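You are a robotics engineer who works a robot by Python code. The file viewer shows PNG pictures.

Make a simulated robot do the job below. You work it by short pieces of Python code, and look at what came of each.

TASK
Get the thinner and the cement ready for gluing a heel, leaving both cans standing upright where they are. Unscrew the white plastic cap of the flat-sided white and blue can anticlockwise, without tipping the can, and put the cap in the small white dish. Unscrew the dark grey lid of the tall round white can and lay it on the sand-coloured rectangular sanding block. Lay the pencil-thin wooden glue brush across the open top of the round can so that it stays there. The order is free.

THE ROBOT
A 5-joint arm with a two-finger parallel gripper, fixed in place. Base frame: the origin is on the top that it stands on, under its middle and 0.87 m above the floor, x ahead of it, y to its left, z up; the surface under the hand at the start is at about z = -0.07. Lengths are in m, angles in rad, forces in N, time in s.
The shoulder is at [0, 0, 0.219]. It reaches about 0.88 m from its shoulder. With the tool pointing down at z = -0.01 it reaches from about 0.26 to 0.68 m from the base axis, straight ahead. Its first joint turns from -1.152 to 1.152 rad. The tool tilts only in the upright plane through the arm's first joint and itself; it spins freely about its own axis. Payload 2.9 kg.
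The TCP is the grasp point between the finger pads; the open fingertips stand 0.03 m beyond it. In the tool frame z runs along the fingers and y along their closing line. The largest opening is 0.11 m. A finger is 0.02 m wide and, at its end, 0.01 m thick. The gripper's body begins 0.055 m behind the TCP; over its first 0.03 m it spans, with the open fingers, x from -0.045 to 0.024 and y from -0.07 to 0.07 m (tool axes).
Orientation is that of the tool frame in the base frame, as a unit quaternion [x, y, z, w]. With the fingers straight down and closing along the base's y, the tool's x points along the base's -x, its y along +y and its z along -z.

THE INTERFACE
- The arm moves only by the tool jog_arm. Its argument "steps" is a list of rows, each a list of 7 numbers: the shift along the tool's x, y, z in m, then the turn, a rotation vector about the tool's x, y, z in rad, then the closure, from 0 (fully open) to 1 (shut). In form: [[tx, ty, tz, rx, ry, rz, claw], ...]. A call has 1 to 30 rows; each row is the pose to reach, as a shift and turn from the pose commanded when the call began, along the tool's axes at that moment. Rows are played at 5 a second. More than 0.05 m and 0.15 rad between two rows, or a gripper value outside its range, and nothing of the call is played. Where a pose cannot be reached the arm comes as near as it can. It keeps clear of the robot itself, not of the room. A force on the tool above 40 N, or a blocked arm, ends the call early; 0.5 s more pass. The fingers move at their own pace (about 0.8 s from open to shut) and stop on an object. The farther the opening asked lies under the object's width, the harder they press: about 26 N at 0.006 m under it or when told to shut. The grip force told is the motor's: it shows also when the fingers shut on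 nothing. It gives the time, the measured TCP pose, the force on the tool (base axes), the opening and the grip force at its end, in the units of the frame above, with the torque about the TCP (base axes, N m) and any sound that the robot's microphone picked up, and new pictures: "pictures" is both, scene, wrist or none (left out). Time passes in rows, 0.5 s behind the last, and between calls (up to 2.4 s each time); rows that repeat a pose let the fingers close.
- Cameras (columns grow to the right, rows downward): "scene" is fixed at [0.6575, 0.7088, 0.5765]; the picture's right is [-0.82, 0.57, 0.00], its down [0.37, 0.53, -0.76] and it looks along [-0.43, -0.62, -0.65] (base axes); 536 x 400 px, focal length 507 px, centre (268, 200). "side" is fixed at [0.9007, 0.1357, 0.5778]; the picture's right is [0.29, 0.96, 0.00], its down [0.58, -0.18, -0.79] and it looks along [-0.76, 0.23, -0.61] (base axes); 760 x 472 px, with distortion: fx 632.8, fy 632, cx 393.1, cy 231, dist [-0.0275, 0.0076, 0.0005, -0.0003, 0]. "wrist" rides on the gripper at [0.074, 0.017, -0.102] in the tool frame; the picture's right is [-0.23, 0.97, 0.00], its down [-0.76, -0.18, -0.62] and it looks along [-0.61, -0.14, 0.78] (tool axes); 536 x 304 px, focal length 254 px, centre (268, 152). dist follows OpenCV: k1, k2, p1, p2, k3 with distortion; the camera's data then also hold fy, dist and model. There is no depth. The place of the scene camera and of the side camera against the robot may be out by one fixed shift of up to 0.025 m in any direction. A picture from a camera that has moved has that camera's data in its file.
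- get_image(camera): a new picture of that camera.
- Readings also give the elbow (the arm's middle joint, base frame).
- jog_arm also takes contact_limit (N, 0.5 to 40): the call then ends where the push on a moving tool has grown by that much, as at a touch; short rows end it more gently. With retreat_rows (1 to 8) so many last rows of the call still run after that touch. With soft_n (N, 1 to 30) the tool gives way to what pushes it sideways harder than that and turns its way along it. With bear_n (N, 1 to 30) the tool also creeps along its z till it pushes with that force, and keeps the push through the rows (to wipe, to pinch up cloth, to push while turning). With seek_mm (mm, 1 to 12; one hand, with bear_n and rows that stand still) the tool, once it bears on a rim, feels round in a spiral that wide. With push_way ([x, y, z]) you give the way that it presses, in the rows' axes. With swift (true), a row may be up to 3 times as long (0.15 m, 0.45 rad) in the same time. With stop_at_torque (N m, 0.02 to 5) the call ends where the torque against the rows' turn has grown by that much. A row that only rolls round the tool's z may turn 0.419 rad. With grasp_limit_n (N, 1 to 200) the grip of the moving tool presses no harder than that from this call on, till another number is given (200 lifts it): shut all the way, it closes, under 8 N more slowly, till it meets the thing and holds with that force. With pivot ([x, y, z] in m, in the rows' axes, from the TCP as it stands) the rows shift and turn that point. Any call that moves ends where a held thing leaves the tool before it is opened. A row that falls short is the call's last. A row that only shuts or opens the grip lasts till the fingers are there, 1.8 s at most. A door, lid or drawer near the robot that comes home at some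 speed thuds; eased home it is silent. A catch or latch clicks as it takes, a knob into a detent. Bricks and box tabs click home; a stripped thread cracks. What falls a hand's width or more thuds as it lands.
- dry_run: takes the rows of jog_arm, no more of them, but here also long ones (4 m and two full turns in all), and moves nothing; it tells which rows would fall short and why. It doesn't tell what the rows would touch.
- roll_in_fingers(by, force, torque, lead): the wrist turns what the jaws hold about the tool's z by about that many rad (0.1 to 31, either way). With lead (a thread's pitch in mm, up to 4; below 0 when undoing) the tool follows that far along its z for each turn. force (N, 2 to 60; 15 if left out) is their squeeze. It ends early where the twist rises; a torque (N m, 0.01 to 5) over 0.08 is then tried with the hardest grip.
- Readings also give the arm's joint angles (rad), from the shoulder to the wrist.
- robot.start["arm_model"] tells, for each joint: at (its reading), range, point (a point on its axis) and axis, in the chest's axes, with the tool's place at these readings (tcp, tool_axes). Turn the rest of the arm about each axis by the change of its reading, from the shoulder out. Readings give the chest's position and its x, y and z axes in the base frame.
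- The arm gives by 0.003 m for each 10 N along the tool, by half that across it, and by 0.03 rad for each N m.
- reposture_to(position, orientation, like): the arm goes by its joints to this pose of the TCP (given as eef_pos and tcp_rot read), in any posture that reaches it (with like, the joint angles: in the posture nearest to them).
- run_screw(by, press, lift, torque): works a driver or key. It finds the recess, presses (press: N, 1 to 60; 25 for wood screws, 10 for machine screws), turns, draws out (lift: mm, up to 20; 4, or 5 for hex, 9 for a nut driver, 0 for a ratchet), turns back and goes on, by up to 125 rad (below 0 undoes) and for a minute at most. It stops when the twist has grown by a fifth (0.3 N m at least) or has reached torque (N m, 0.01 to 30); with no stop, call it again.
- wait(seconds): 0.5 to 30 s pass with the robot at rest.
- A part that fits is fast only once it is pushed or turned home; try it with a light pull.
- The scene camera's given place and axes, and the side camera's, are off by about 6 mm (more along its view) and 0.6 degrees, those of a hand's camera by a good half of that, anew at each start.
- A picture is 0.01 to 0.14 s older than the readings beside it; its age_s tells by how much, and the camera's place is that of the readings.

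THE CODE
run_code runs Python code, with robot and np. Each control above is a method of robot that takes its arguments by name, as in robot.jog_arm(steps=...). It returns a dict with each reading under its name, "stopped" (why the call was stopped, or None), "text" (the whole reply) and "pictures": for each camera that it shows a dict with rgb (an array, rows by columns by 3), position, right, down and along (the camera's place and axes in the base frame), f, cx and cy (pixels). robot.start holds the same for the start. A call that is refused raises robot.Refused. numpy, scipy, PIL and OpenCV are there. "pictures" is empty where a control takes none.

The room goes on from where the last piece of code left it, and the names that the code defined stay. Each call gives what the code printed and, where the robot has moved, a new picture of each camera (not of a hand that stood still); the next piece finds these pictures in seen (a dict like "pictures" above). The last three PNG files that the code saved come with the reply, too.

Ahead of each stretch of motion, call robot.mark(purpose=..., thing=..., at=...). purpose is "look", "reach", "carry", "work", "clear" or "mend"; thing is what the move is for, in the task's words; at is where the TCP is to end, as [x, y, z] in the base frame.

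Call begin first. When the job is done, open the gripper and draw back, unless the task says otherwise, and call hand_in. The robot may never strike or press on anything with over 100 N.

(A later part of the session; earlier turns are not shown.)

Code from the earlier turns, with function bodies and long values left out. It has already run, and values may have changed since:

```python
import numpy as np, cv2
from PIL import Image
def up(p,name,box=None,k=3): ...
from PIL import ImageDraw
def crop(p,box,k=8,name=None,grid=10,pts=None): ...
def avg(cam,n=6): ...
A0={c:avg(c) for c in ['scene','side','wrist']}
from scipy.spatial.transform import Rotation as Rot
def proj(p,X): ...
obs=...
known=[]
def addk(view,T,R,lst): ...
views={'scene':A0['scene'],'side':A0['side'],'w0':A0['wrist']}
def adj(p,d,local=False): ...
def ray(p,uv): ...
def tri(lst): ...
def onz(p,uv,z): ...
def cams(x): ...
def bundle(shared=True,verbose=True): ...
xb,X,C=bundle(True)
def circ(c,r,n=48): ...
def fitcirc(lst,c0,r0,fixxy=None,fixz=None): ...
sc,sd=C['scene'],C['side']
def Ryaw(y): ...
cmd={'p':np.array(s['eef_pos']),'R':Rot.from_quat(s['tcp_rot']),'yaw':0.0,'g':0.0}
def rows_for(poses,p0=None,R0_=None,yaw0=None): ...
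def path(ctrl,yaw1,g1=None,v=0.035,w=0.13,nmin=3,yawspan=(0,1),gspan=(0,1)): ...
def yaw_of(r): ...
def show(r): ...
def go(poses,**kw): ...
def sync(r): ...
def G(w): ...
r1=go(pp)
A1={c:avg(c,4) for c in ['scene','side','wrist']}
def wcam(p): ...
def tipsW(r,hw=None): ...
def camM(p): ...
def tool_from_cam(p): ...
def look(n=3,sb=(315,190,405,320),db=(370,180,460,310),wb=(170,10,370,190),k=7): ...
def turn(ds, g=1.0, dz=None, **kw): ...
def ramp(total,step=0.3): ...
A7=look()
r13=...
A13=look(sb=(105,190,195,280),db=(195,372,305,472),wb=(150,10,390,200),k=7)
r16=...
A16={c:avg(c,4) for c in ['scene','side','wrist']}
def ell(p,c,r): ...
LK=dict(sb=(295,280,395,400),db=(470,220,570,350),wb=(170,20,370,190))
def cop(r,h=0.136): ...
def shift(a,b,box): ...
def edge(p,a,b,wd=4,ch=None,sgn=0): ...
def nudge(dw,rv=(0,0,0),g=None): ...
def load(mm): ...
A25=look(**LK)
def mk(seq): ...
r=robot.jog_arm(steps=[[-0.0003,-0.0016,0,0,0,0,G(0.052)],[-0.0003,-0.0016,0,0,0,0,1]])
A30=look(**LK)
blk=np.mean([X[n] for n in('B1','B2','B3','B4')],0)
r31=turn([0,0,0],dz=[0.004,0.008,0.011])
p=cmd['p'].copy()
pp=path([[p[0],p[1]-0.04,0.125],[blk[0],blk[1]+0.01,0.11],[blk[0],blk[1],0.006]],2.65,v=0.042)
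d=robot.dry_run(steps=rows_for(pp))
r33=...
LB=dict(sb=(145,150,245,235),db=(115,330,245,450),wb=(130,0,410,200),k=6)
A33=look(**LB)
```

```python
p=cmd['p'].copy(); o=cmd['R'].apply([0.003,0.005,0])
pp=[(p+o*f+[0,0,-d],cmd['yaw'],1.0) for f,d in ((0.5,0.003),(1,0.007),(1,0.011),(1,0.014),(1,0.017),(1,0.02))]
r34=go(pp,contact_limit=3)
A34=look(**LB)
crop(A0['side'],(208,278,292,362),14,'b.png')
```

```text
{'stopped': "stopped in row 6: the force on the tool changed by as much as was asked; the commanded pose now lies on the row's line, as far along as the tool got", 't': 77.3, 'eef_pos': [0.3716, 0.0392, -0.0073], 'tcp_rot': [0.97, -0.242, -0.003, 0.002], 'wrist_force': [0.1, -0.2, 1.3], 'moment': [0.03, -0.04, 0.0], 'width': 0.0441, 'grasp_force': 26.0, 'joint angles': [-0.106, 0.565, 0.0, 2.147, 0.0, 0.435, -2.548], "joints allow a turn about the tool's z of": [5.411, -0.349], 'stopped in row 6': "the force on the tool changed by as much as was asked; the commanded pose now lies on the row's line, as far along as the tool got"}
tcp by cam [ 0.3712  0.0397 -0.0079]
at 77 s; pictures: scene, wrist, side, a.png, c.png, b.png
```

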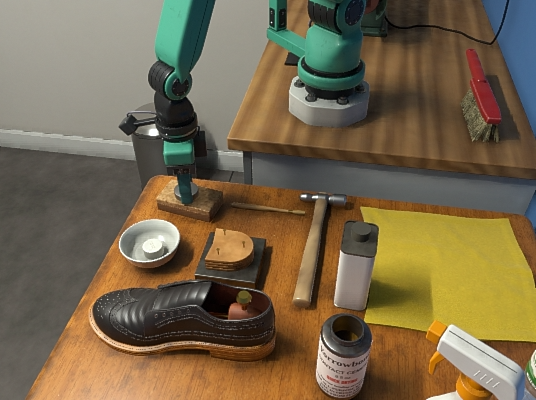

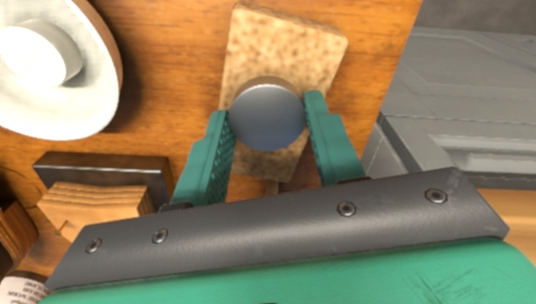

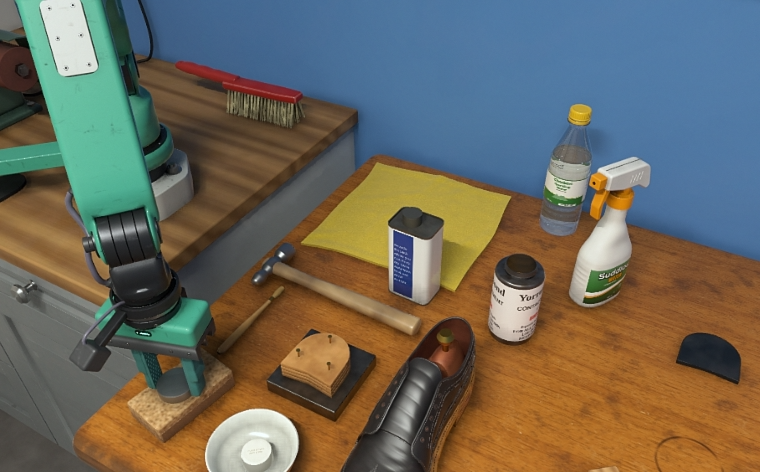

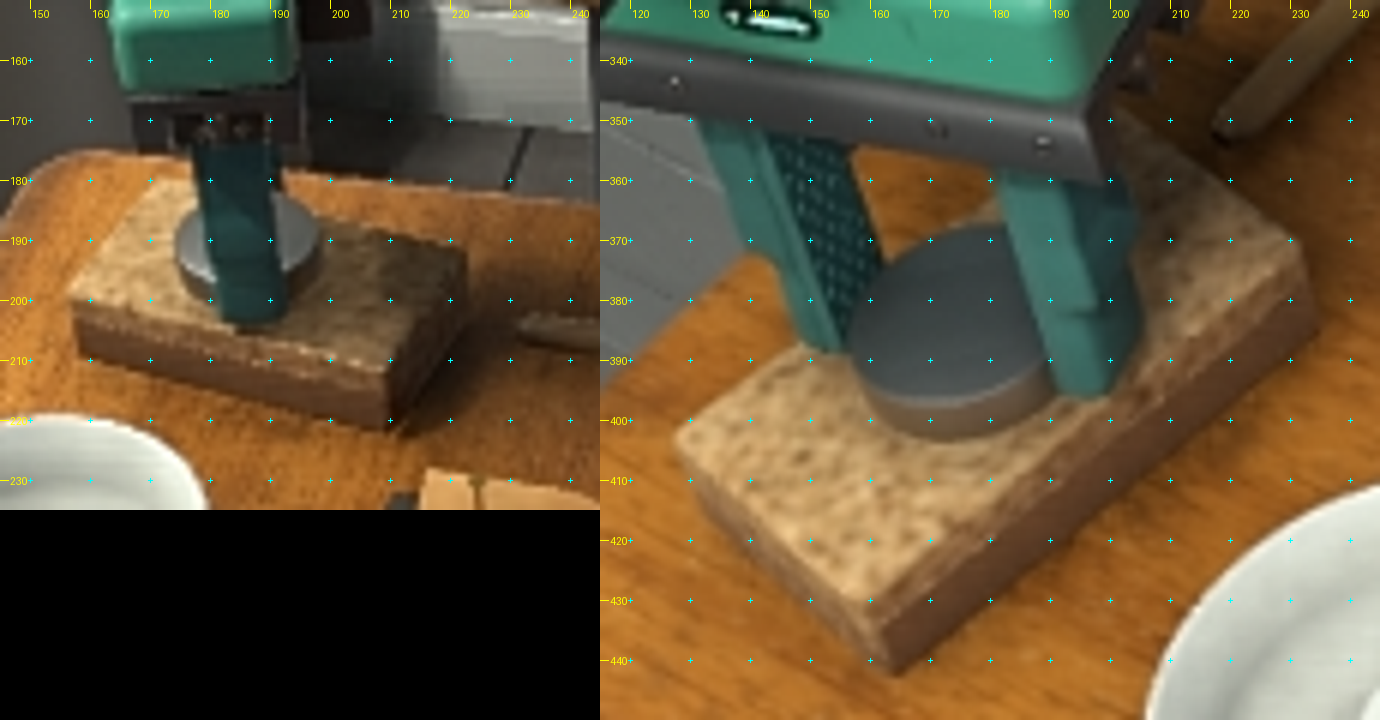

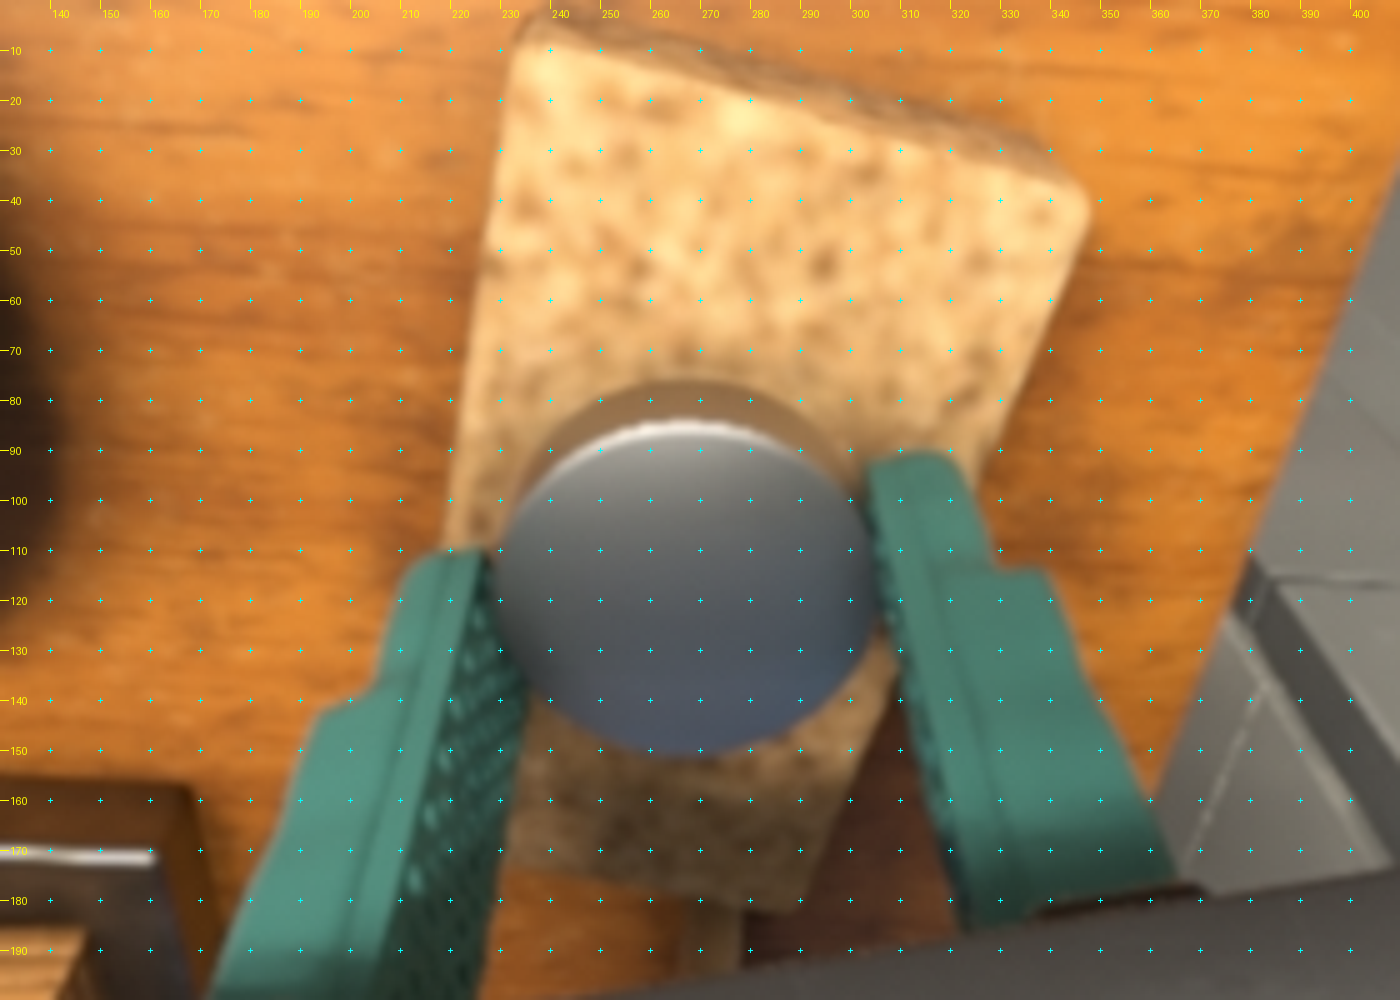

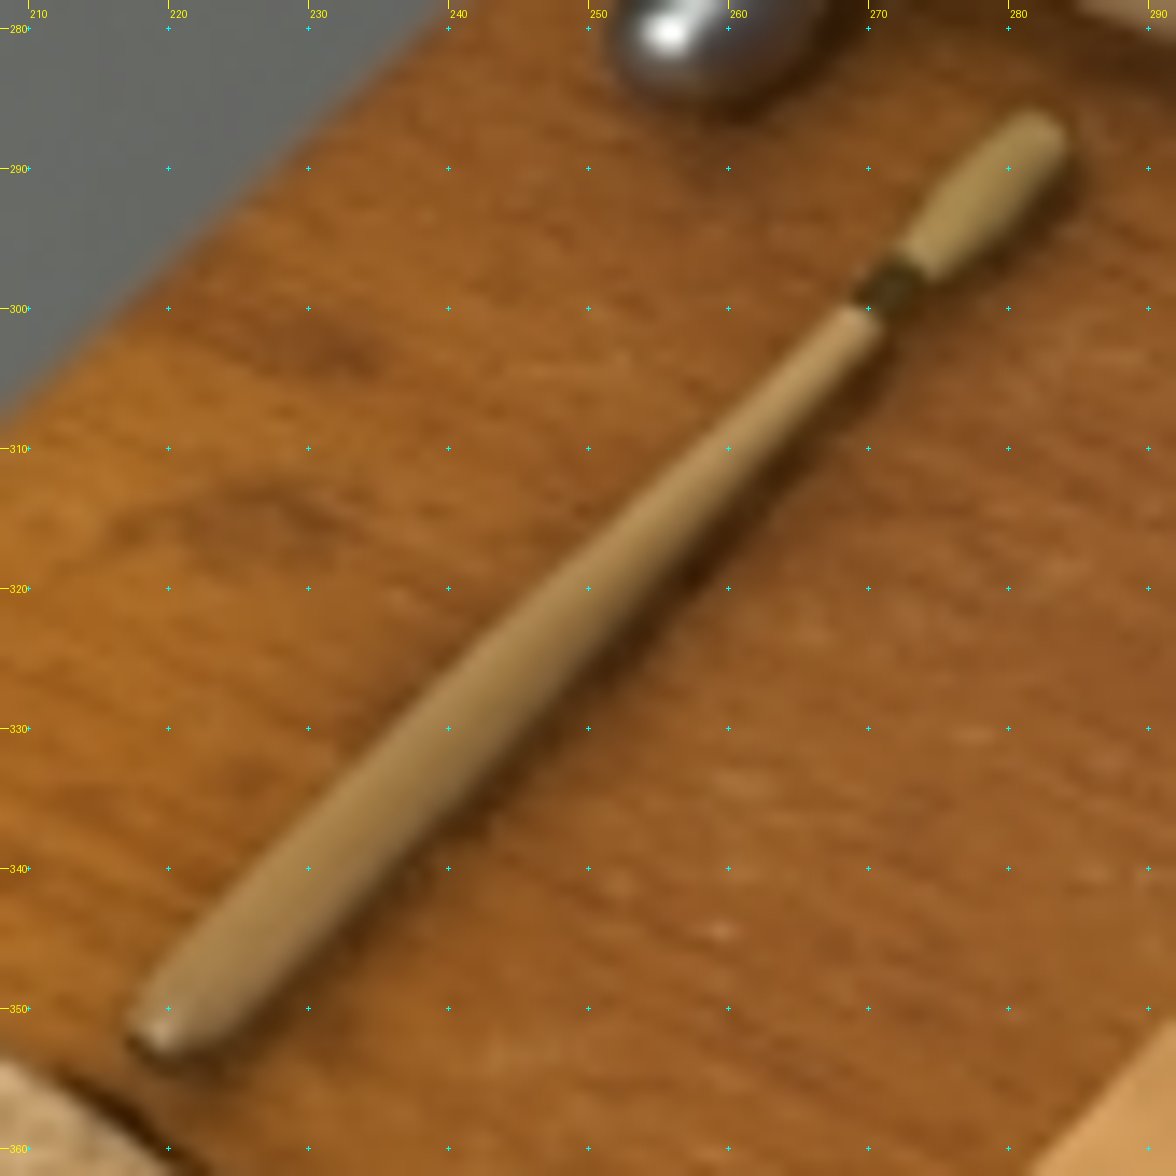

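```python
views.update(w1=A1['wrist'],w33=A33['wrist'],w34=A34['wrist'],w16=A16['wrist'])
for n,uv in dict(P3=(409,64.7),P4=(483.5,89.5),P2=(363,138),N1=(432.3,150),N2=(417,127.3),N3=(460.2,119),H1=(432.5,156.3),H2=(477.5,106.7),btip=(295.7,171.5),cap=(265.3,104.4)).items(): obs[n]['w1']=uv
obs['B1']['w33']=(353,20); obs['B2']['w33']=(294,166); obs['B1']['w34']=(349.5,38.5); obs['B2']['w34']=(289.5,182.7); obs['B4']['w34']=(232.5,7); obs['P1']['w33']=(170,155.3); obs['P1']['w34']=(161.5,171.7)
obs['lid']['w16']=(265.6,103.6)
def pose(r,A):
    T,R=tool_from_cam(A['wrist']); return (T+np.array(r['eef_pos']))/2,R
T,R=pose(r34,A34); addk('scene',T,R,[((0.0005,0,0.024),(186.2,190))]); addk('side',T,R,[((0.0005,0,0.024),(176.9,381.5))])
T,R=pose(r33,A33); addk('scene',T,R,[((0.0005,0,0.024),(188.1,186))]); addk('side',T,R,[((0.0005,0,0.024),(180.8,371.5))])
T,R=pose(r13,A13); addk('side',T,R,[((0,0,0.0175),(250,440.5))])
for r,A,a,b in ((r1,A1,(0.4,-0.3),(0.7,-0.3)),(r16,A16,(0,-1.2),(-0.7,-1.1))):
    m=np.array(r['eef_pos'])+Rot.from_quat(r['tcp_rot']).apply([0,0,.03]); T,R=pose(r,A)
    addk('scene',T,R,[((0,0,.03),proj(sc,m)[0]+a)]*2); addk('side',T,R,[((0,0,.03),proj(sd,m)[0]+b)]*2)
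known[:]=[k for k in known if k[0]!='w0']
T,R=tool_from_cam(A0['wrist']); addk('w0',T,R,[((.0095,-.055,.029),(175,120.5)),((-.009,-.055,.029),(188.3,144)),((.009,.055,.029),(361.7,79.5))])
T,R=tool_from_cam(A1['wrist']); addk('w1',T,R,[((.0095,-.0278,.029),(217.3,111.7)),((.0095,.0278,.029),(313.8,91))])
xb_old=xb; xb,X,C=bundle(True); sc,sd=C['scene'],C['side']
w7=wcam(A7['wrist'])
crop(A7['wrist'],(365,105,515,170),9,'a.png',pts=proj(w7,[X['bend'],X['btip']]))
# rectified strips along the brush
b0,b1=X['bend'],X['btip']; Lb=np.linalg.norm(b1-b0); ax=(b1-b0)/Lb; print(Lb,np.degrees(np.arctan2(ax[1],ax[0])))
def strip(p,rgb):
    v=(b0+b1)/2-p['position']; n=np.cross(ax,v); n/=np.linalg.norm(n)
    S,Tt=np.meshgrid(np.arange(-0.01,0.155,0.000125),np.arange(-0.012,0.012,0.000125))
    uv=proj(p,b0+S.reshape(-1,1)*ax+Tt.reshape(-1,1)*n)-0.5
    return cv2.remap(rgb,uv[:,0].reshape(S.shape).astype(np.float32),uv[:,1].reshape(S.shape).astype(np.float32),cv2.INTER_CUBIC)
im=Image.fromarray(np.vstack([strip(sd,A0['side']['rgb']),strip(sc,A0['scene']['rgb']),strip(w7,A7['wrist']['rgb'])])); dd=ImageDraw.Draw(im)
for k in range(16): dd.line([(80+80*k,0),(80+80*k,10)],fill='yellow'); dd.text((83+80*k,0),str(10*k),fill='yellow')
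im.save('b.png')
```

```text
cost 63.65964835802937
[[ 0.0002  0.0109 -0.0096]
 [-0.0053 -0.0029  0.0052]
 [ 0.0033  0.0166 -0.0069]
 [-0.0081 -0.0057  0.0022]
 [ 0.0002  0.0004 -0.0016]
 [ 0.0063  0.0009  0.0007]
 [ 0.0016  0.0129 -0.0078]]
B1 [ 0.3742 -0.0203 -0.044 ] [0.0005 0.0004 0.0007] {'scene': [0.0, -0.4], 'side': [0.4, -0.1], 'w0': [-0.2, 0.1], 'w33': [-1.9, 0.3], 'w34': [1.6, -0.5]}
B2 [ 0.3118  0.068  -0.0437] [0.0005 0.0004 0.0006] {'scene': [-0.0, 0.3], 'side': [0.3, -0.2], 'w0': [-0.7, -0.1], 'w33': [-1.6, -0.0], 'w34': [0.8, -0.2]}
B3 [ 0.3615  0.1031 -0.044 ] [0.0006 0.0005 0.0007] {'scene': [-0.3, -0.1], 'side': [0.2, -0.2], 'w0': [-0.1, 0.0]}
B4 [ 0.4241  0.0158 -0.0438] [0.0003 0.0003 0.0007] {'scene': [-0.3, -0.2], 'side': [-0.7, 0.4], 'w0': [1.3, -0.0], 'w34': [0.1, 0.3]}
B3b [ 0.3611  0.1023 -0.0697] [0.0009 0.0007 0.001 ] {'scene': [0.1, 0.3], 'side': [-0.1, 0.0]}
B4b [ 0.423   0.0151 -0.0698] [0.0009 0.0007 0.0011] {'scene': [-0.1, -0.1], 'side': [0.0, -0.0]}
P1 [ 0.3807  0.1417 -0.0529] [0.0004 0.0004 0.0005] {'scene': [0.6, -0.4], 'side': [-0.2, 0.2], 'w0': [-0.3, -0.2], 'w33': [-2.0, 0.4], 'w34': [0.5, -0.3]}
P2 [ 0.3124  0.2109 -0.0526] [0.0004 0.0005 0.0006] {'scene': [-0.3, -0.3], 'side': [-0.0, 0.4], 'w0': [0.2, -0.1], 'w1': [-0.4, -0.0]}
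P3 [ 0.3817  0.2808 -0.0529] [0.0004 0.0004 0.0006] {'scene': [-0.3, 0.3], 'side': [-0.4, -0.2], 'w0': [0.6, -0.1], 'w1': [0.1, 0.2]}
P4 [ 0.4506  0.2114 -0.0528] [0.0004 0.0005 0.0006] {'scene': [0.1, 0.3], 'side': [-0.4, -0.1], 'w0': [0.4, 0.0], 'w1': [0.0, 0.0]}
N1 [ 0.3765  0.1852 -0.0163] [0.0004 0.0004 0.0006] {'scene': [0.1, 0.1], 'side': [-0.0, 0.1], 'w0': [0.2, -0.2], 'w1': [0.2, 0.3]}
N2 [ 0.3658  0.2269 -0.0162] [0.0004 0.0004 0.0006] {'scene': [0.3, 0.2], 'side': [-0.2, 0.2], 'w0': [0.2, -0.3], 'w1': [0.2, 0.1]}
N3 [ 0.4074  0.2163 -0.0162] [0.0004 0.0004 0.0006] {'scene': [0.0, 0.1], 'side': [-0.4, -0.0], 'w0': [0.2, -0.2], 'w1': [0.1, -0.0]}
H1 [ 0.38    0.1618 -0.0293] [0.0005 0.0005 0.0007] {'scene': [0.1, 0.5], 'side': [-0.3, -1.1], 'w0': [-0.5, 0.4], 'w1': [0.2, -0.5]}
H2 [ 0.4304  0.2127 -0.0289] [0.0004 0.0005 0.0006] {'scene': [-0.1, 0.7], 'side': [-0.4, -0.3], 'w0': [-0.0, 1.1], 'w1': [-0.5, -0.2]}
cap [0.2575 0.3693 0.0692] [0.0005 0.0005 0.0009] {'scene': [-0.0, -0.7], 'side': [-0.3, 0.0], 'w1': [-0.0, -0.4]}
lid [0.374  0.473  0.0491] [0.0005 0.0004 0.0009] {'scene': [-0.1, -0.4], 'side': [-0.0, 0.1], 'w16': [-0.1, -0.2]}
C1 [ 0.1103  0.2321 -0.068 ] [0.0015 0.0009 0.0012] {'scene': [0.2, 0.5], 'side': [-0.3, 0.0]}
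C2 [ 0.2852  0.4282 -0.0683] [0.001  0.0007 0.0011] {'scene': [-0.4, -0.1], 'side': [0.2, -0.5]}
knob [0.4423 0.3489 0.0316] [0.0007 0.0005 0.001 ] {'scene': [-0.0, 0.1], 'side': [-0.0, -0.1]}
corner [ 0.2409 -0.0263 -0.0016] [0.0013 0.0009 0.0011] {'scene': [-0.0, -0.3], 'side': [0.1, 0.1]}
bend [ 0.3081  0.0877 -0.0635] [0.0006 0.0006 0.0011] {'scene': [-0.1, -0.6], 'side': [0.4, 0.4], 'w0': [-0.2, -0.1]}
btip [ 0.2079  0.1878 -0.0645] [0.0008 0.0008 0.0011] {'scene': [0.1, -0.1], 'side': [0.2, 0.3], 'w1': [-0.0, 0.2]}
seamF [0.3547 0.5835 0.154 ] [0.0009 0.0006 0.001 ] {'scene': [0.0, -0.0], 'side': [0.0, 0.0]}
seamR [0.3351 0.6462 0.1478] [0.0011 0.0006 0.0012] {'scene': [0.0, -0.1], 'side': [0.1, 0.1]}
nz1 [0.352  0.5658 0.1491] [0.0009 0.0006 0.001 ] {'scene': [-0.0, 0.1], 'side': [-0.1, -0.1]}
nz2 [0.3666 0.5695 0.1498] [0.0009 0.0006 0.001 ] {'scene': [0.0, -0.1], 'side': [0.1, 0.1]}
[('scene', [0.3, 0.3]), ('scene', [0.8, 0.2]), ('scene', [-0.4, -0.5]), ('scene', [-0.3, 0.0]), ('scene', [0.2, -0.1]), ('side', [1.3, 0.3]), ('side', [1.1, 0.0]), ('side', [0.1, -0.1]), ('side', [0.4, -0.1]), ('side', [-0.1, 0.0]), ('scene', [0.2, -0.1]), ('side', [-0.0, 1.1]), ('scene', [0.3, 0.2]), ('side', [-0.5, 1.8]), ('side', [0.3, -1.0]), ('scene', [-0.3, 0.3]), ('scene', [-0.3, 0.3]), ('side', [0.3, -0.2]), ('side', [0.3, -0.2]), ('scene', [0.2, 0.1]), ('scene', [0.2, 0.1]), ('side', [0.7, -0.3]), ('side', [0.7, -0.3]), ('w0', [0.4, -0.2]), ('w0', [-0.1, 0.4]), ('w0', [0.6, 1.9]), ('w1', [0.8, -0.4]), ('w1', [-1.4, 0.2])]
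0.14156474658951376 135.02739448875886
at 77 s; pictures: a.png, b.png
```

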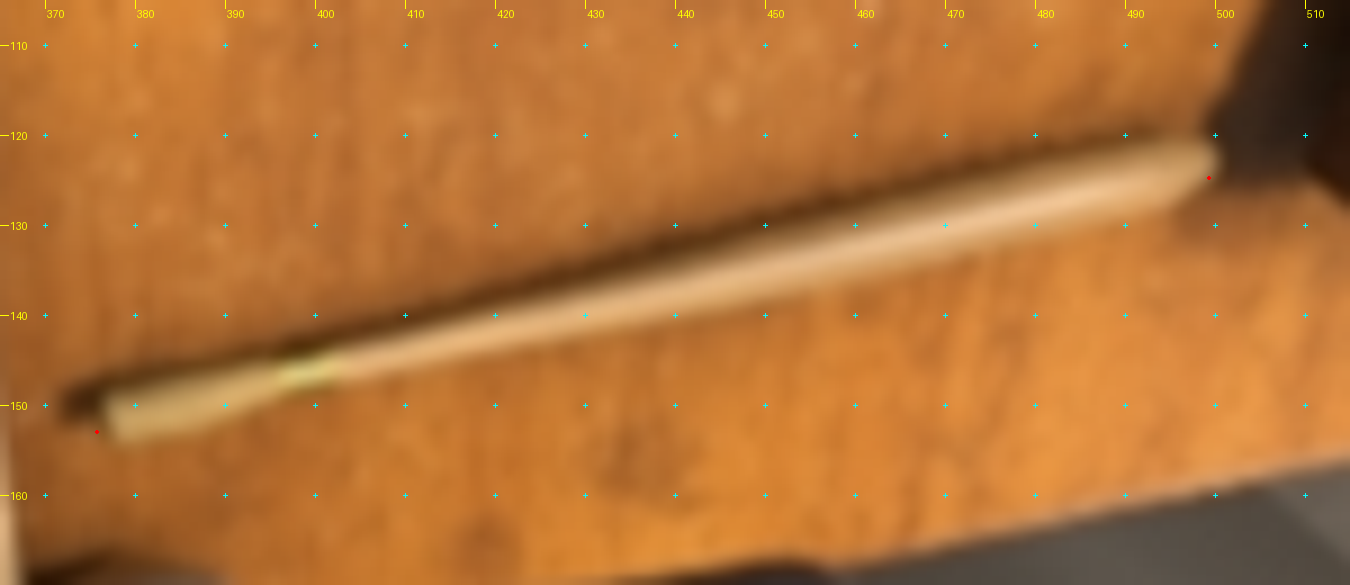

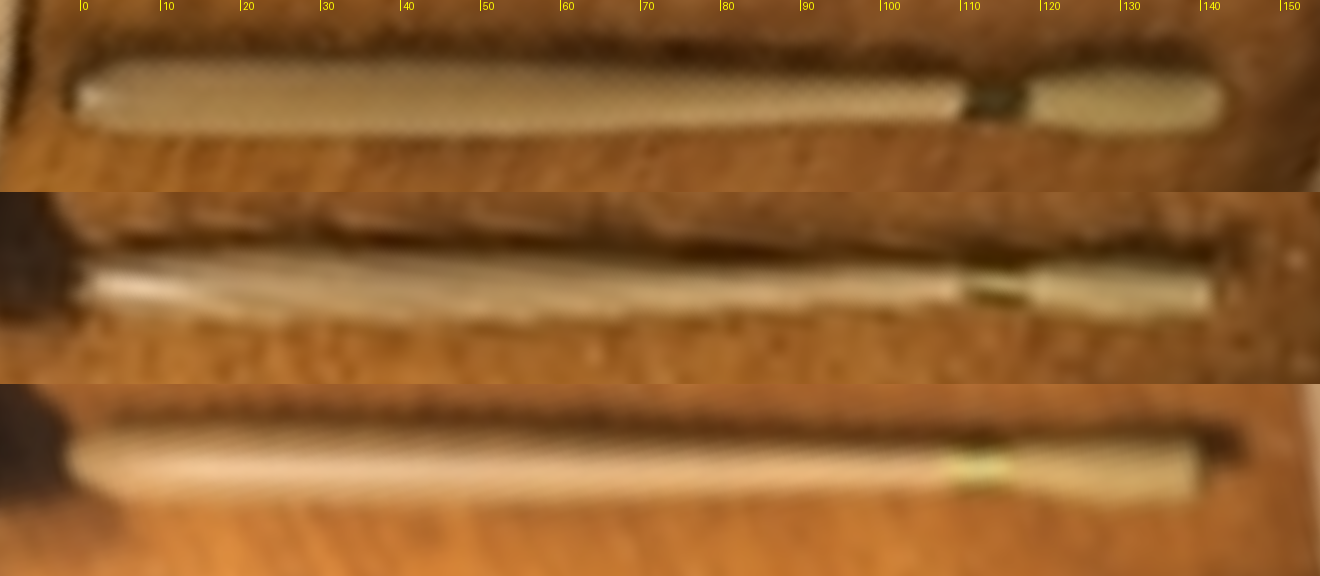

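```python
gp=b0+ax*0.061; print(gp); yaw_b=np.arctan2(ax[1],ax[0])
cmd['p']=np.array([0.3714,0.0395,-0.0078]); p=cmd['p'].copy(); y=cmd['yaw']
robot.mark(purpose='clear',thing='dark grey lid on the sanding block',at=[float(p[0]),float(p[1]),0.014])
r35=go([(p,y,G(0.056)),(p+[0,0,0.007],y,G(0.056)),(p+[0,0,0.022],y,G(0.056))])
robot.mark(purpose='reach',thing='wooden glue brush',at=[float(gp[0]),float(gp[1]),-0.035])
pp=path([[p[0]-0.015,p[1]+0.015,0.04],[gp[0],gp[1],0.04],[gp[0],gp[1],-0.014]],yaw_b,G(0.03),v=0.03,gspan=(0.25,0.8))
d=robot.dry_run(steps=rows_for(pp+[(np.r_[gp[:2],-0.037],yaw_b,0.7)]));print(len(pp),d['text'])
if r35['stopped'] is None and 'every row' in d['text']: r36=go(pp)
LR=dict(sb=(215,160,315,235),db=(200,265,305,365),wb=(170,0,370,200),k=7)
A36=look(**LR)
Tc,Rc=tool_from_cam(A36['wrist']); h=Tc[2]-gp[2]
crop(A36['wrist'],LR['wb'],6,'c.png',pts=proj(wcam(A36['wrist']),Tc+Rc.apply([[x,0,h] for x in (0.061,0.04,0.02,0,-0.02,-0.053,-0.08)])))
```

```text
[ 0.2649  0.1308 -0.064 ]
{'stopped': None, 't': 78.6, 'eef_pos': [0.3697, 0.0388, 0.0135], 'tcp_rot': [0.97, -0.242, -0.003, 0.002], 'wrist_force': [0.5, 0.4, 0.6], 'moment': [0.0, -0.01, -0.01], 'width': 0.056, 'grasp_force': 0.0, 'joint angles': [-0.106, 0.504, 0.0, 2.155, 0.0, 0.489, -2.55], "joints allow a turn about the tool's z of": [5.411, -0.349]}
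8 every row is in reach
{'stopped': None, 't': 80.8, 'eef_pos': [0.2632, 0.1305, -0.0149], 'tcp_rot': [0.925, -0.381, 0.0, 0.001], 'wrist_force': [0.5, 0.1, 0.8], 'moment': [0.0, 0.0, 0.01], 'width': 0.0291, 'grasp_force': 0.1, 'joint angles': [-0.457, 0.471, 0.0, 2.416, 0.0, 0.257, -1.904], "joints allow a turn about the tool's z of": [4.887, -1.047]}
tcp by cam [ 0.2625  0.1301 -0.0136]
at 81 s; pictures: scene, wrist, side, a.png, c.png
```

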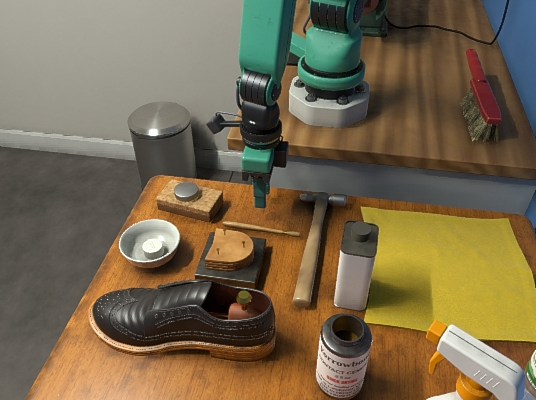

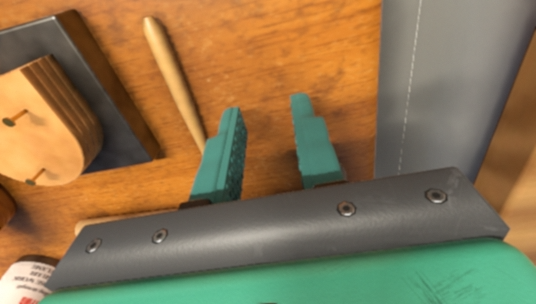

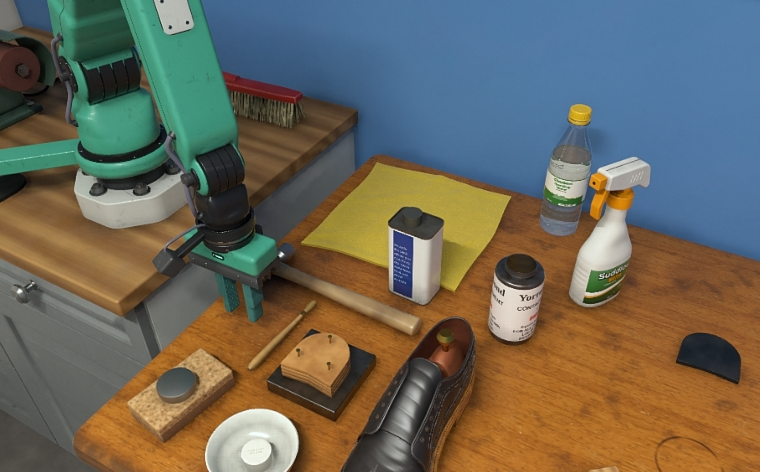

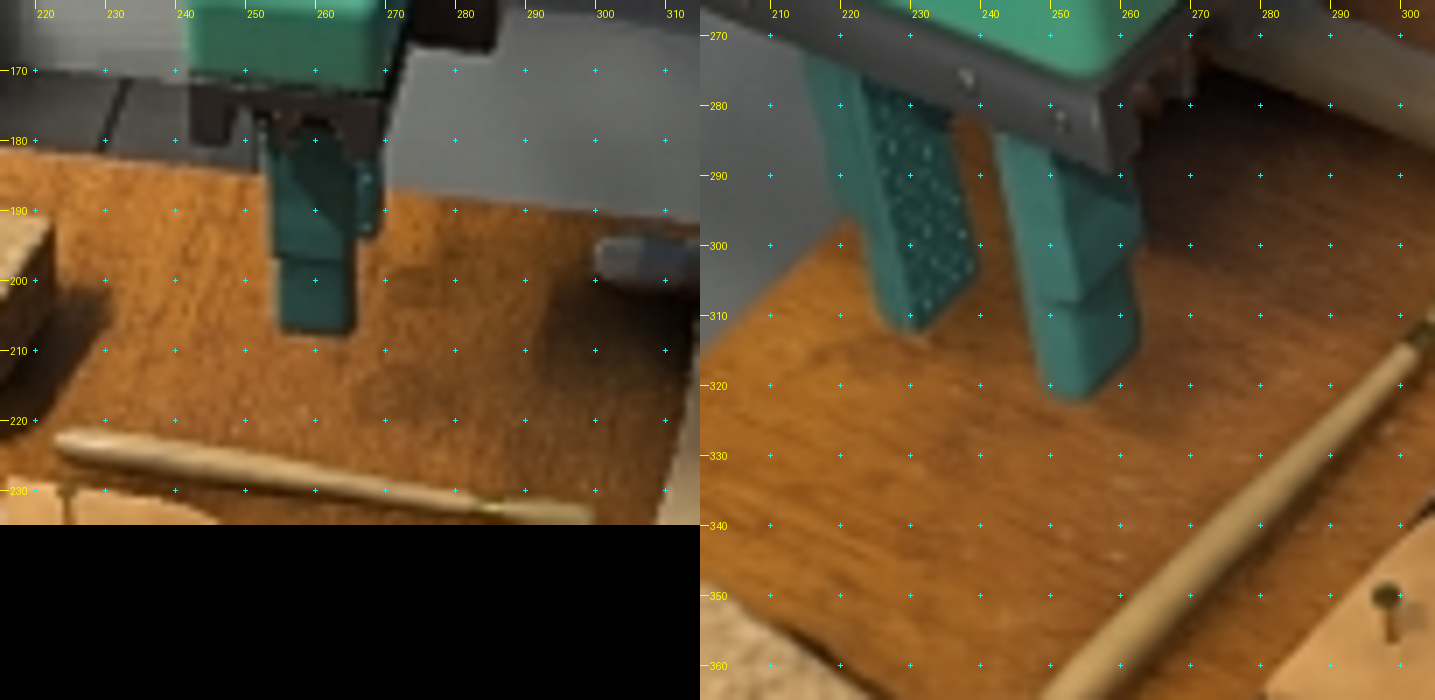

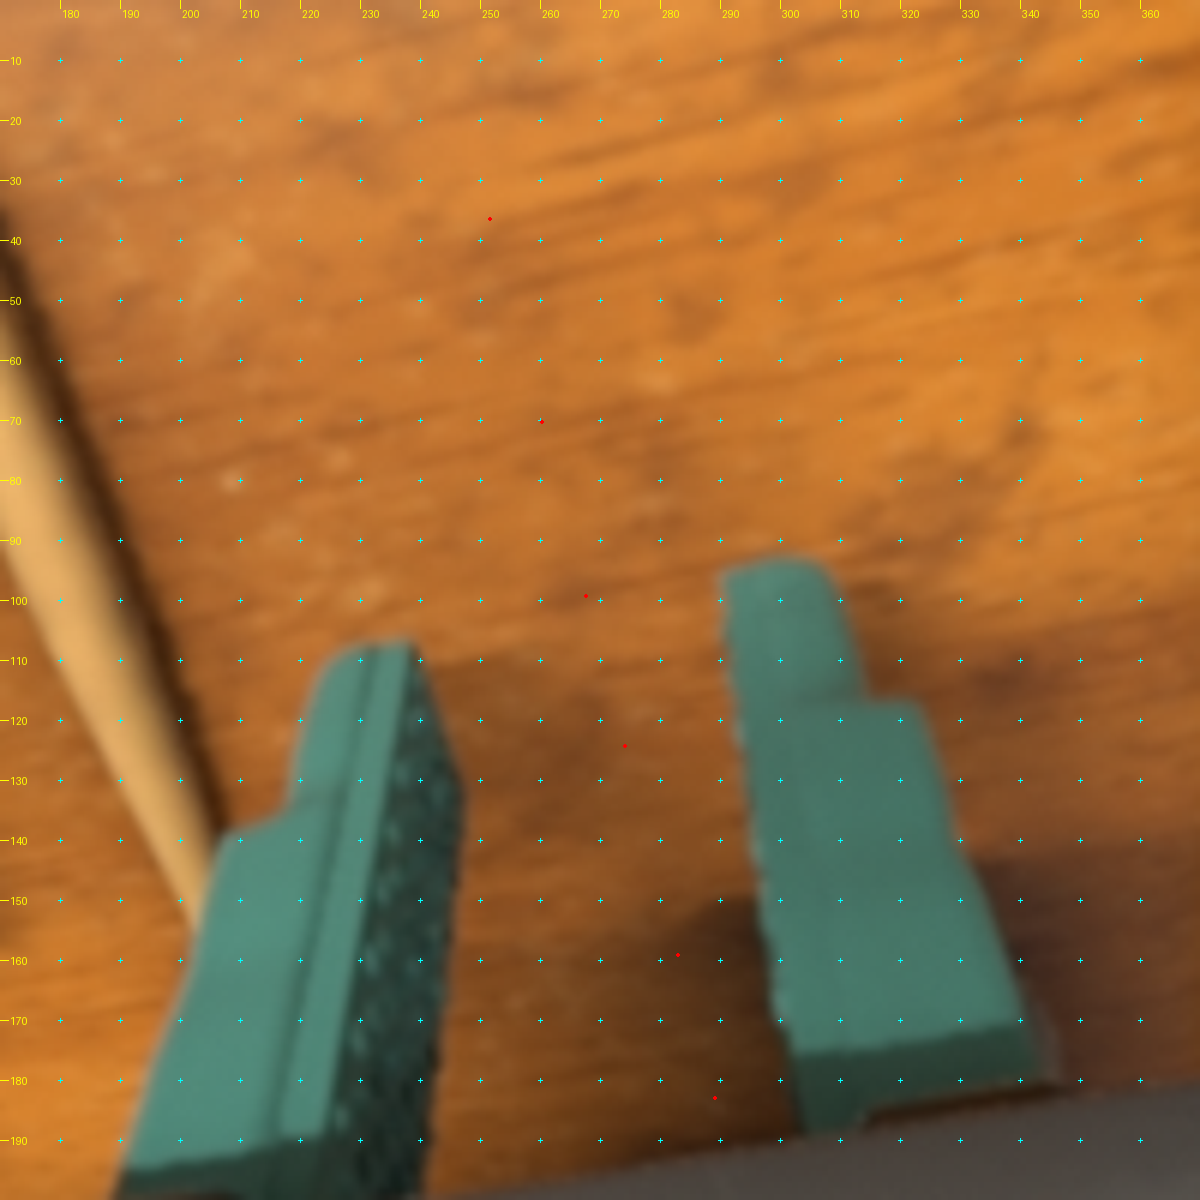

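```python
A37={c:avg(c,4) for c in ['scene','side','wrist']}
g=robot.get_image(camera='side'); print({k:g[k] for k in g if k!='pictures'})
ims=[crop(q,(195,270,345,390),4,grid=0) for q in (A0['side'],A33['side'],A34['side'],A36['side'],seen['side'],A37['side'])]
im=Image.new('RGB',(1800,960))
for i,q in enumerate(ims): im.paste(q,((i%3)*600,(i//3)*480))
im.save('a.png')
a=crop(A37['side'],(235,290,335,385),8); b=crop(A37['scene'],(212,200,312,260),8)
im=Image.new('RGB',(1600,760)); im.paste(a,(0,0)); im.paste(b,(800,0)); im.save('b.png')
crop(A37['wrist'],(60,0,260,190),6,'c.png')
print('block',shift(A0['side'],A37['side'],(135,398,160,425)))
print(np.array([q[0] for q in pp])); print(r35['text']); print(r36['text'])
```

```text
{'stopped': None, 'text': 'taken', 'taken': ''}
block (0.988, array([0.05, 0.24]))
[[ 0.367   0.0438  0.0205]
 [ 0.351   0.0583  0.0325]
 [ 0.3303  0.0762  0.0386]
 [ 0.3088  0.0942  0.04  ]
 [ 0.2877  0.1118  0.0353]
 [ 0.2711  0.1257  0.0183]
 [ 0.2653  0.1305 -0.0052]
 [ 0.2649  0.1308 -0.014 ]]
t: 78.6
eef_pos: [0.3697, 0.0388, 0.0135]
tcp_rot: [0.97, -0.242, -0.003, 0.002]
wrist_force: [0.5, 0.4, 0.6]
moment: [0.0, -0.01, -0.01]
width: 0.056
grasp_force: 0.0
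joint angles: [-0.106, 0.504, 0.0, 2.155, 0.0, 0.489, -2.55]
elbow: [0.1892, 0.0186, 0.5044]
joints allow a turn about the tool's z of: [5.411, -0.349]
chest position: [0.0002, -0.0004, 0.2195]
chest axes: [[1.0, 0.0, 0.0], [0.0, 1.0, 0.0], [0.0, 0.0, 1.0]]
t: 80.8
eef_pos: [0.2632, 0.1305, -0.0149]
tcp_rot: [0.925, -0.381, 0.0, 0.001]
wrist_force: [0.5, 0.1, 0.8]
moment: [0.0, 0.0, 0.01]
width: 0.0291
grasp_force: 0.1
joint angles: [-0.457, 0.471, 0.0, 2.416, 0.0, 0.257, -1.904]
elbow: [0.1614, 0.0795, 0.512]
joints allow a turn about the tool's z of: [4.887, -1.047]
chest position: [0.0002, -0.0004, 0.2195]
chest axes: [[1.0, 0.0, 0.0], [0.0, 1.0, 0.0], [0.0, 0.0, 1.0]]
at 81 s; pictures: a.png, b.png, c.png
```

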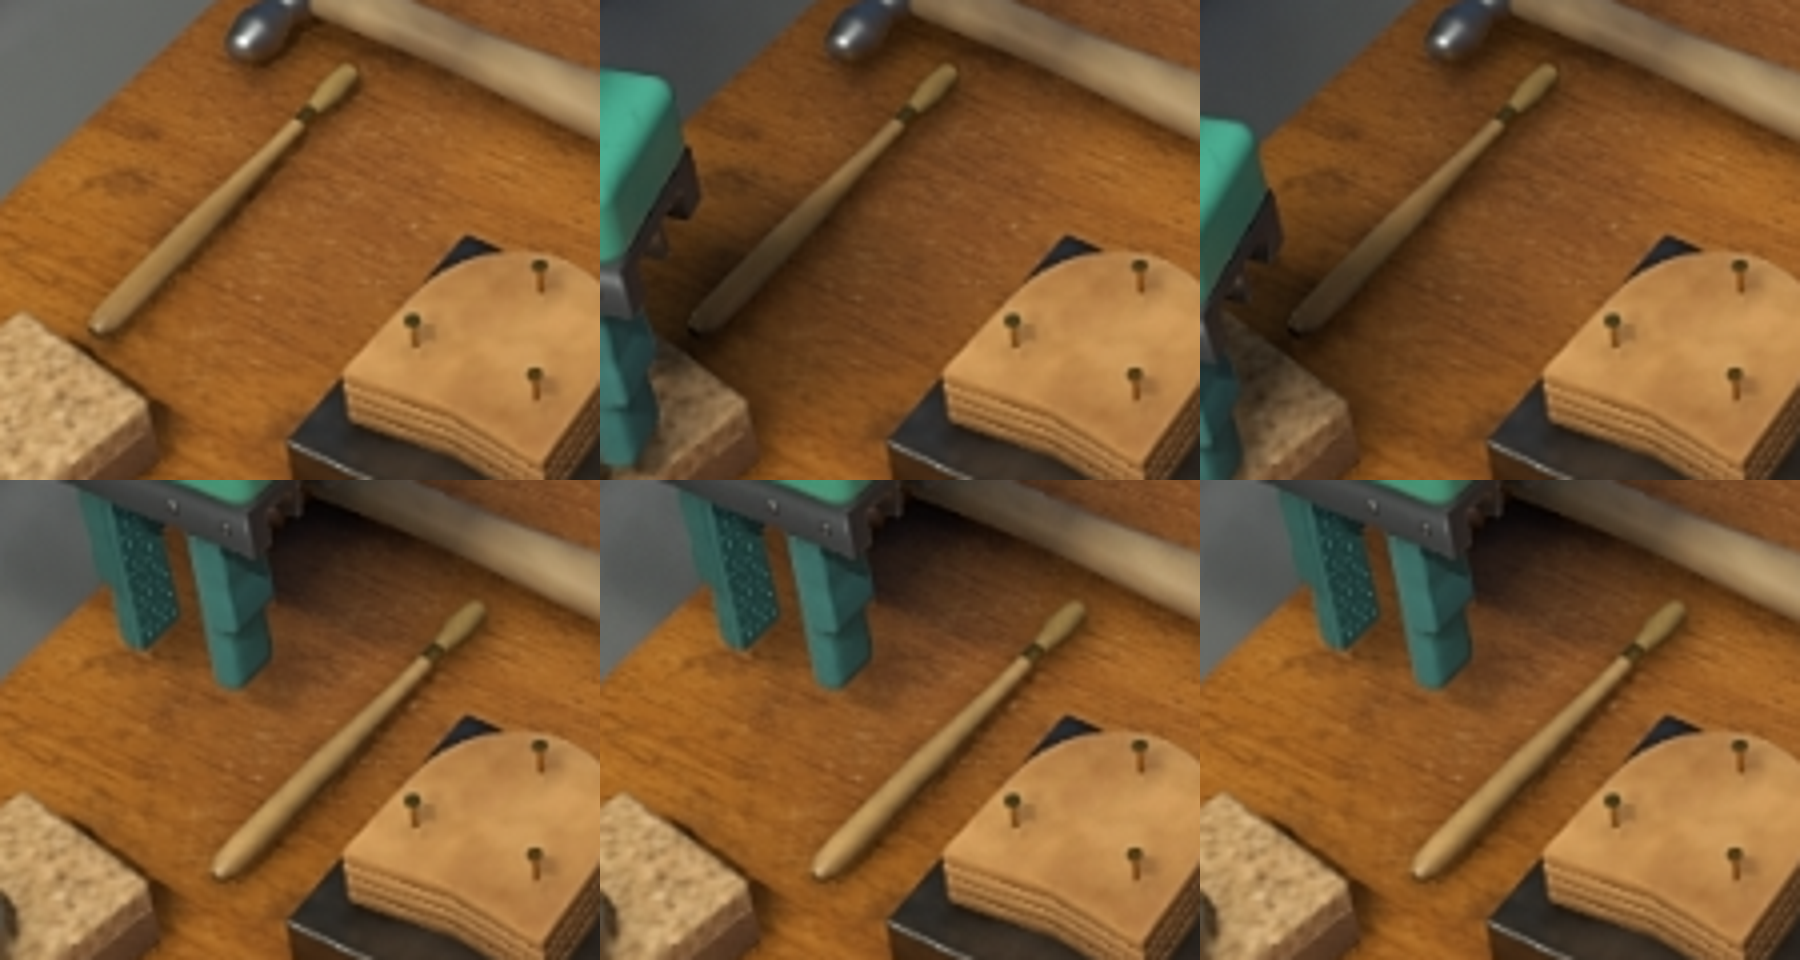

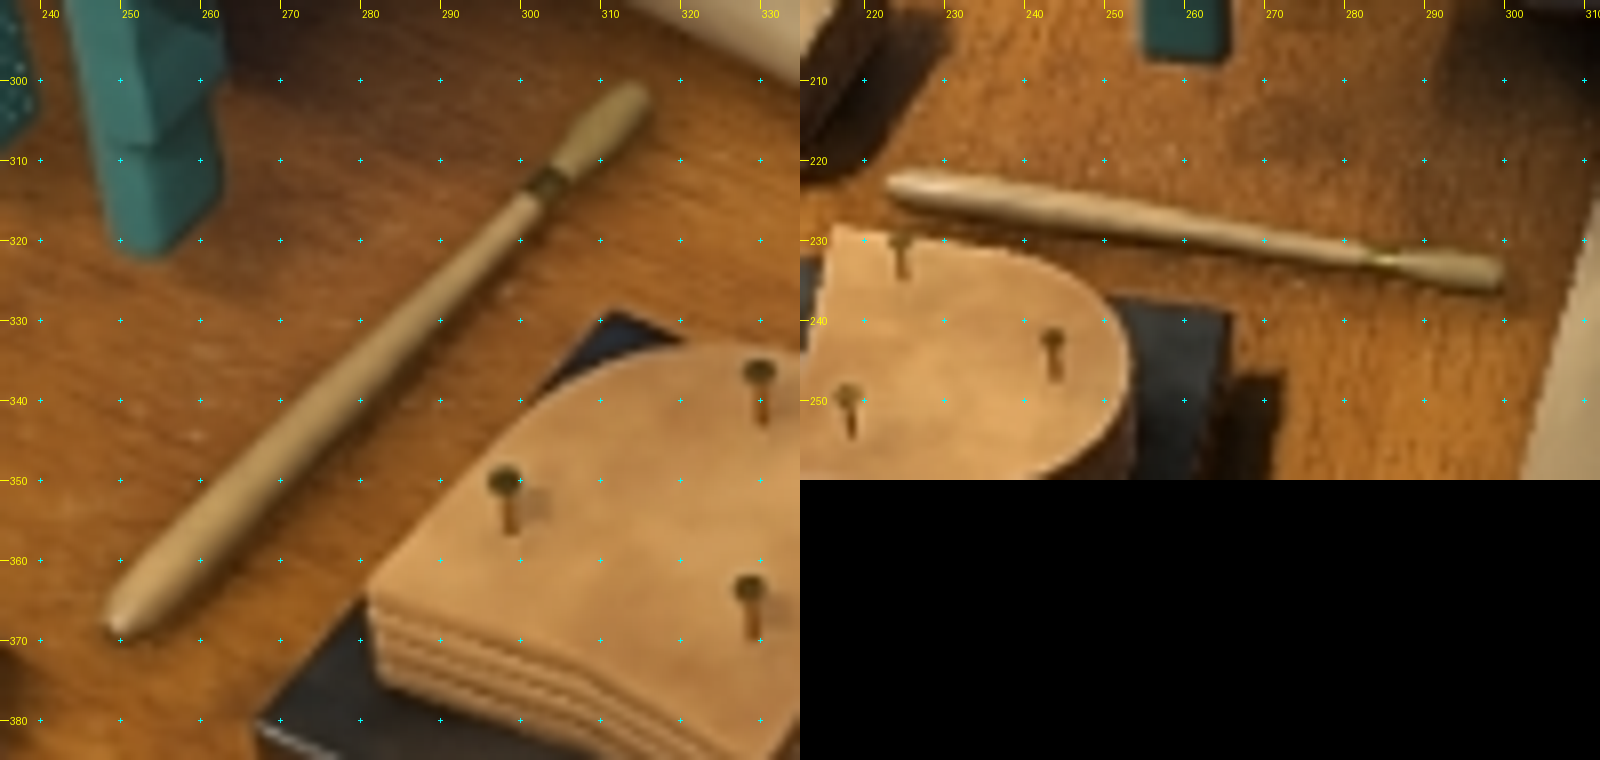

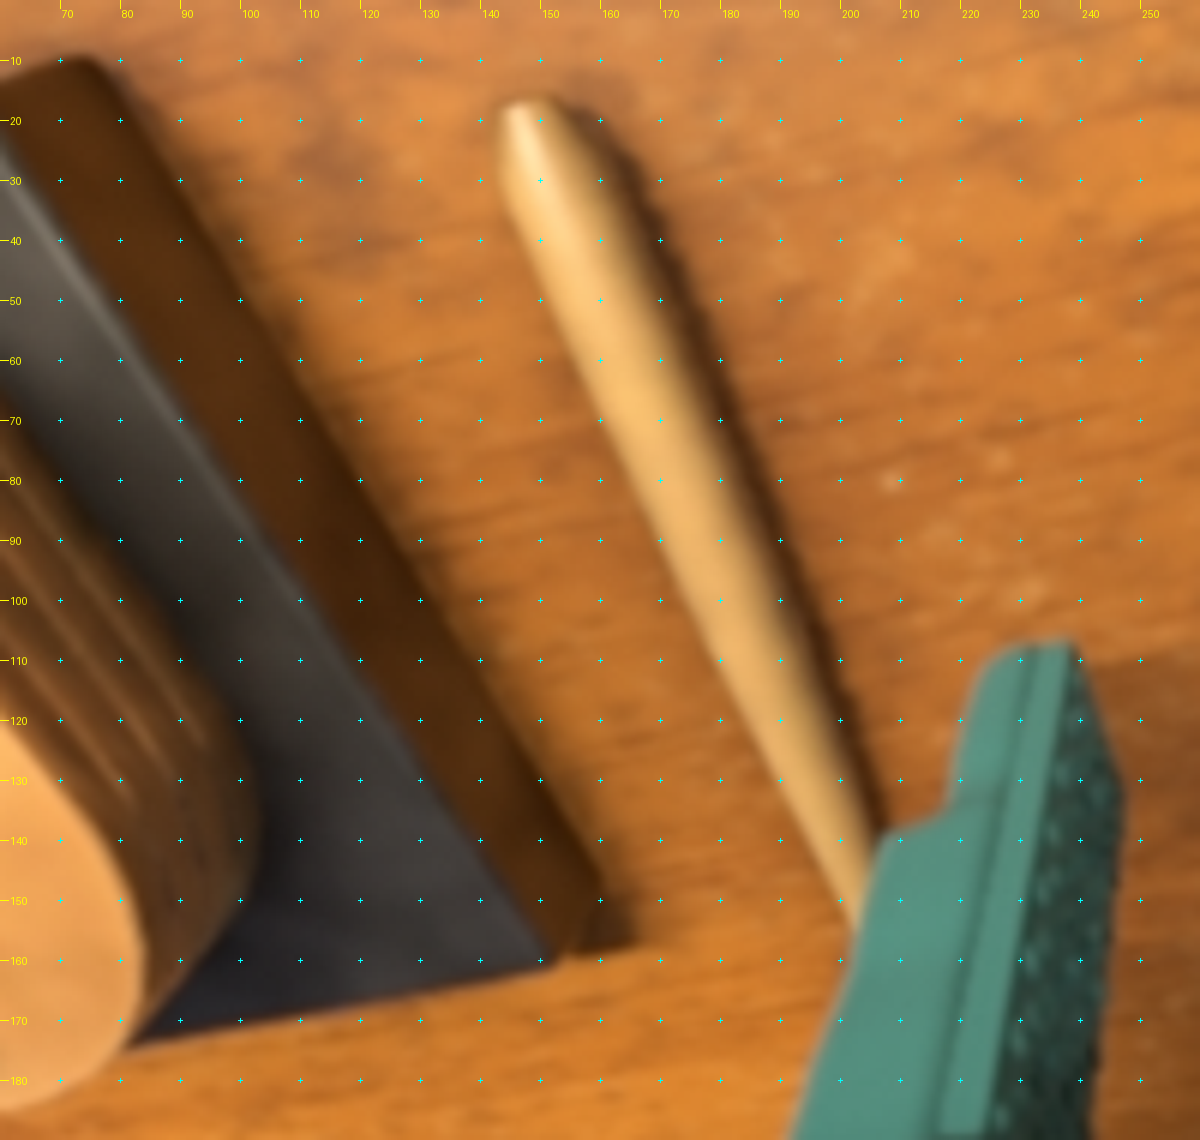

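```python
w37=wcam(A37['wrist'])
n0=tri([(sd,(249.3,368)),(sc,(222.7,222.5)),(w37,(147.5,17.5))]); n1=tri([(sd,(314.8,301.7)),(sc,(299.7,234.3))])
ax=(n1-n0)/np.linalg.norm(n1-n0); gp=n0+0.061*ax; yaw_b=np.arctan2(ax[1],ax[0]); print(n0,n1,np.linalg.norm(n1-n0),np.degrees(yaw_b),gp)
e=(X['P2']-X['P1'])[:2]; e/=np.linalg.norm(e); q=(gp-X['P1'])[:2]; gap=abs(e[0]*q[1]-e[1]*q[0]); print('gap to plate',gap)
Tc,Rc=tool_from_cam(A37['wrist'])
print('by wrist',[Rc.inv().apply(onz(w37,uv,-0.0645)-Tc).round(4).tolist() for uv in ((147.5,17.5),(175,80),(192,120))],'gp',Rc.inv().apply(gp-Tc))
if gap>0.027:
    robot.mark(purpose='reach',thing='wooden glue brush',at=[float(gp[0]),float(gp[1]),-0.035])
    r38=go(path([[gp[0],gp[1],-0.017]],yaw_b,G(0.026),v=0.02))
LR=dict(sb=(212,175,312,250),db=(230,285,335,385),wb=(170,0,370,200),k=7)
A38=look(**LR)
Tc,Rc=tool_from_cam(A38['wrist']); h=Tc[2]-gp[2]
crop(A38['wrist'],LR['wb'],6,'c.png',pts=proj(wcam(A38['wrist']),Tc+Rc.apply([[x,0,h] for x in (0.061,0.04,0.02,0,-0.02,-0.053,-0.08)])))
```

```text
[ 0.3449  0.1231 -0.0644] [ 0.2503  0.2265 -0.0646] 0.14017520577129042 132.44586365948376 [ 0.3037  0.1681 -0.0645]
gap to plate 0.036225742253341284
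by wrist [[0.0622, -0.0527, 0.0508], [0.0261, -0.054, 0.0508], [-0.0036, -0.0554, 0.0508]] gp [ 0.0027 -0.0561  0.0508]
{'stopped': None, 't': 82.1, 'eef_pos': [0.3022, 0.1664, -0.0169], 'tcp_rot': [0.915, -0.403, -0.001, 0.002], 'wrist_force': [-1.0, -0.8, -0.4], 'moment': [-0.01, -0.02, -0.01], 'width': 0.0262, 'grasp_force': 0.0, 'joint angles': [-0.506, 0.55, 0.0, 2.243, 0.0, 0.351, -1.806], "joints allow a turn about the tool's z of": [4.712, -1.047]}
tcp by cam [ 0.3023  0.1664 -0.0164]
at 82 s; pictures: scene, wrist, side, a.png, c.png
```

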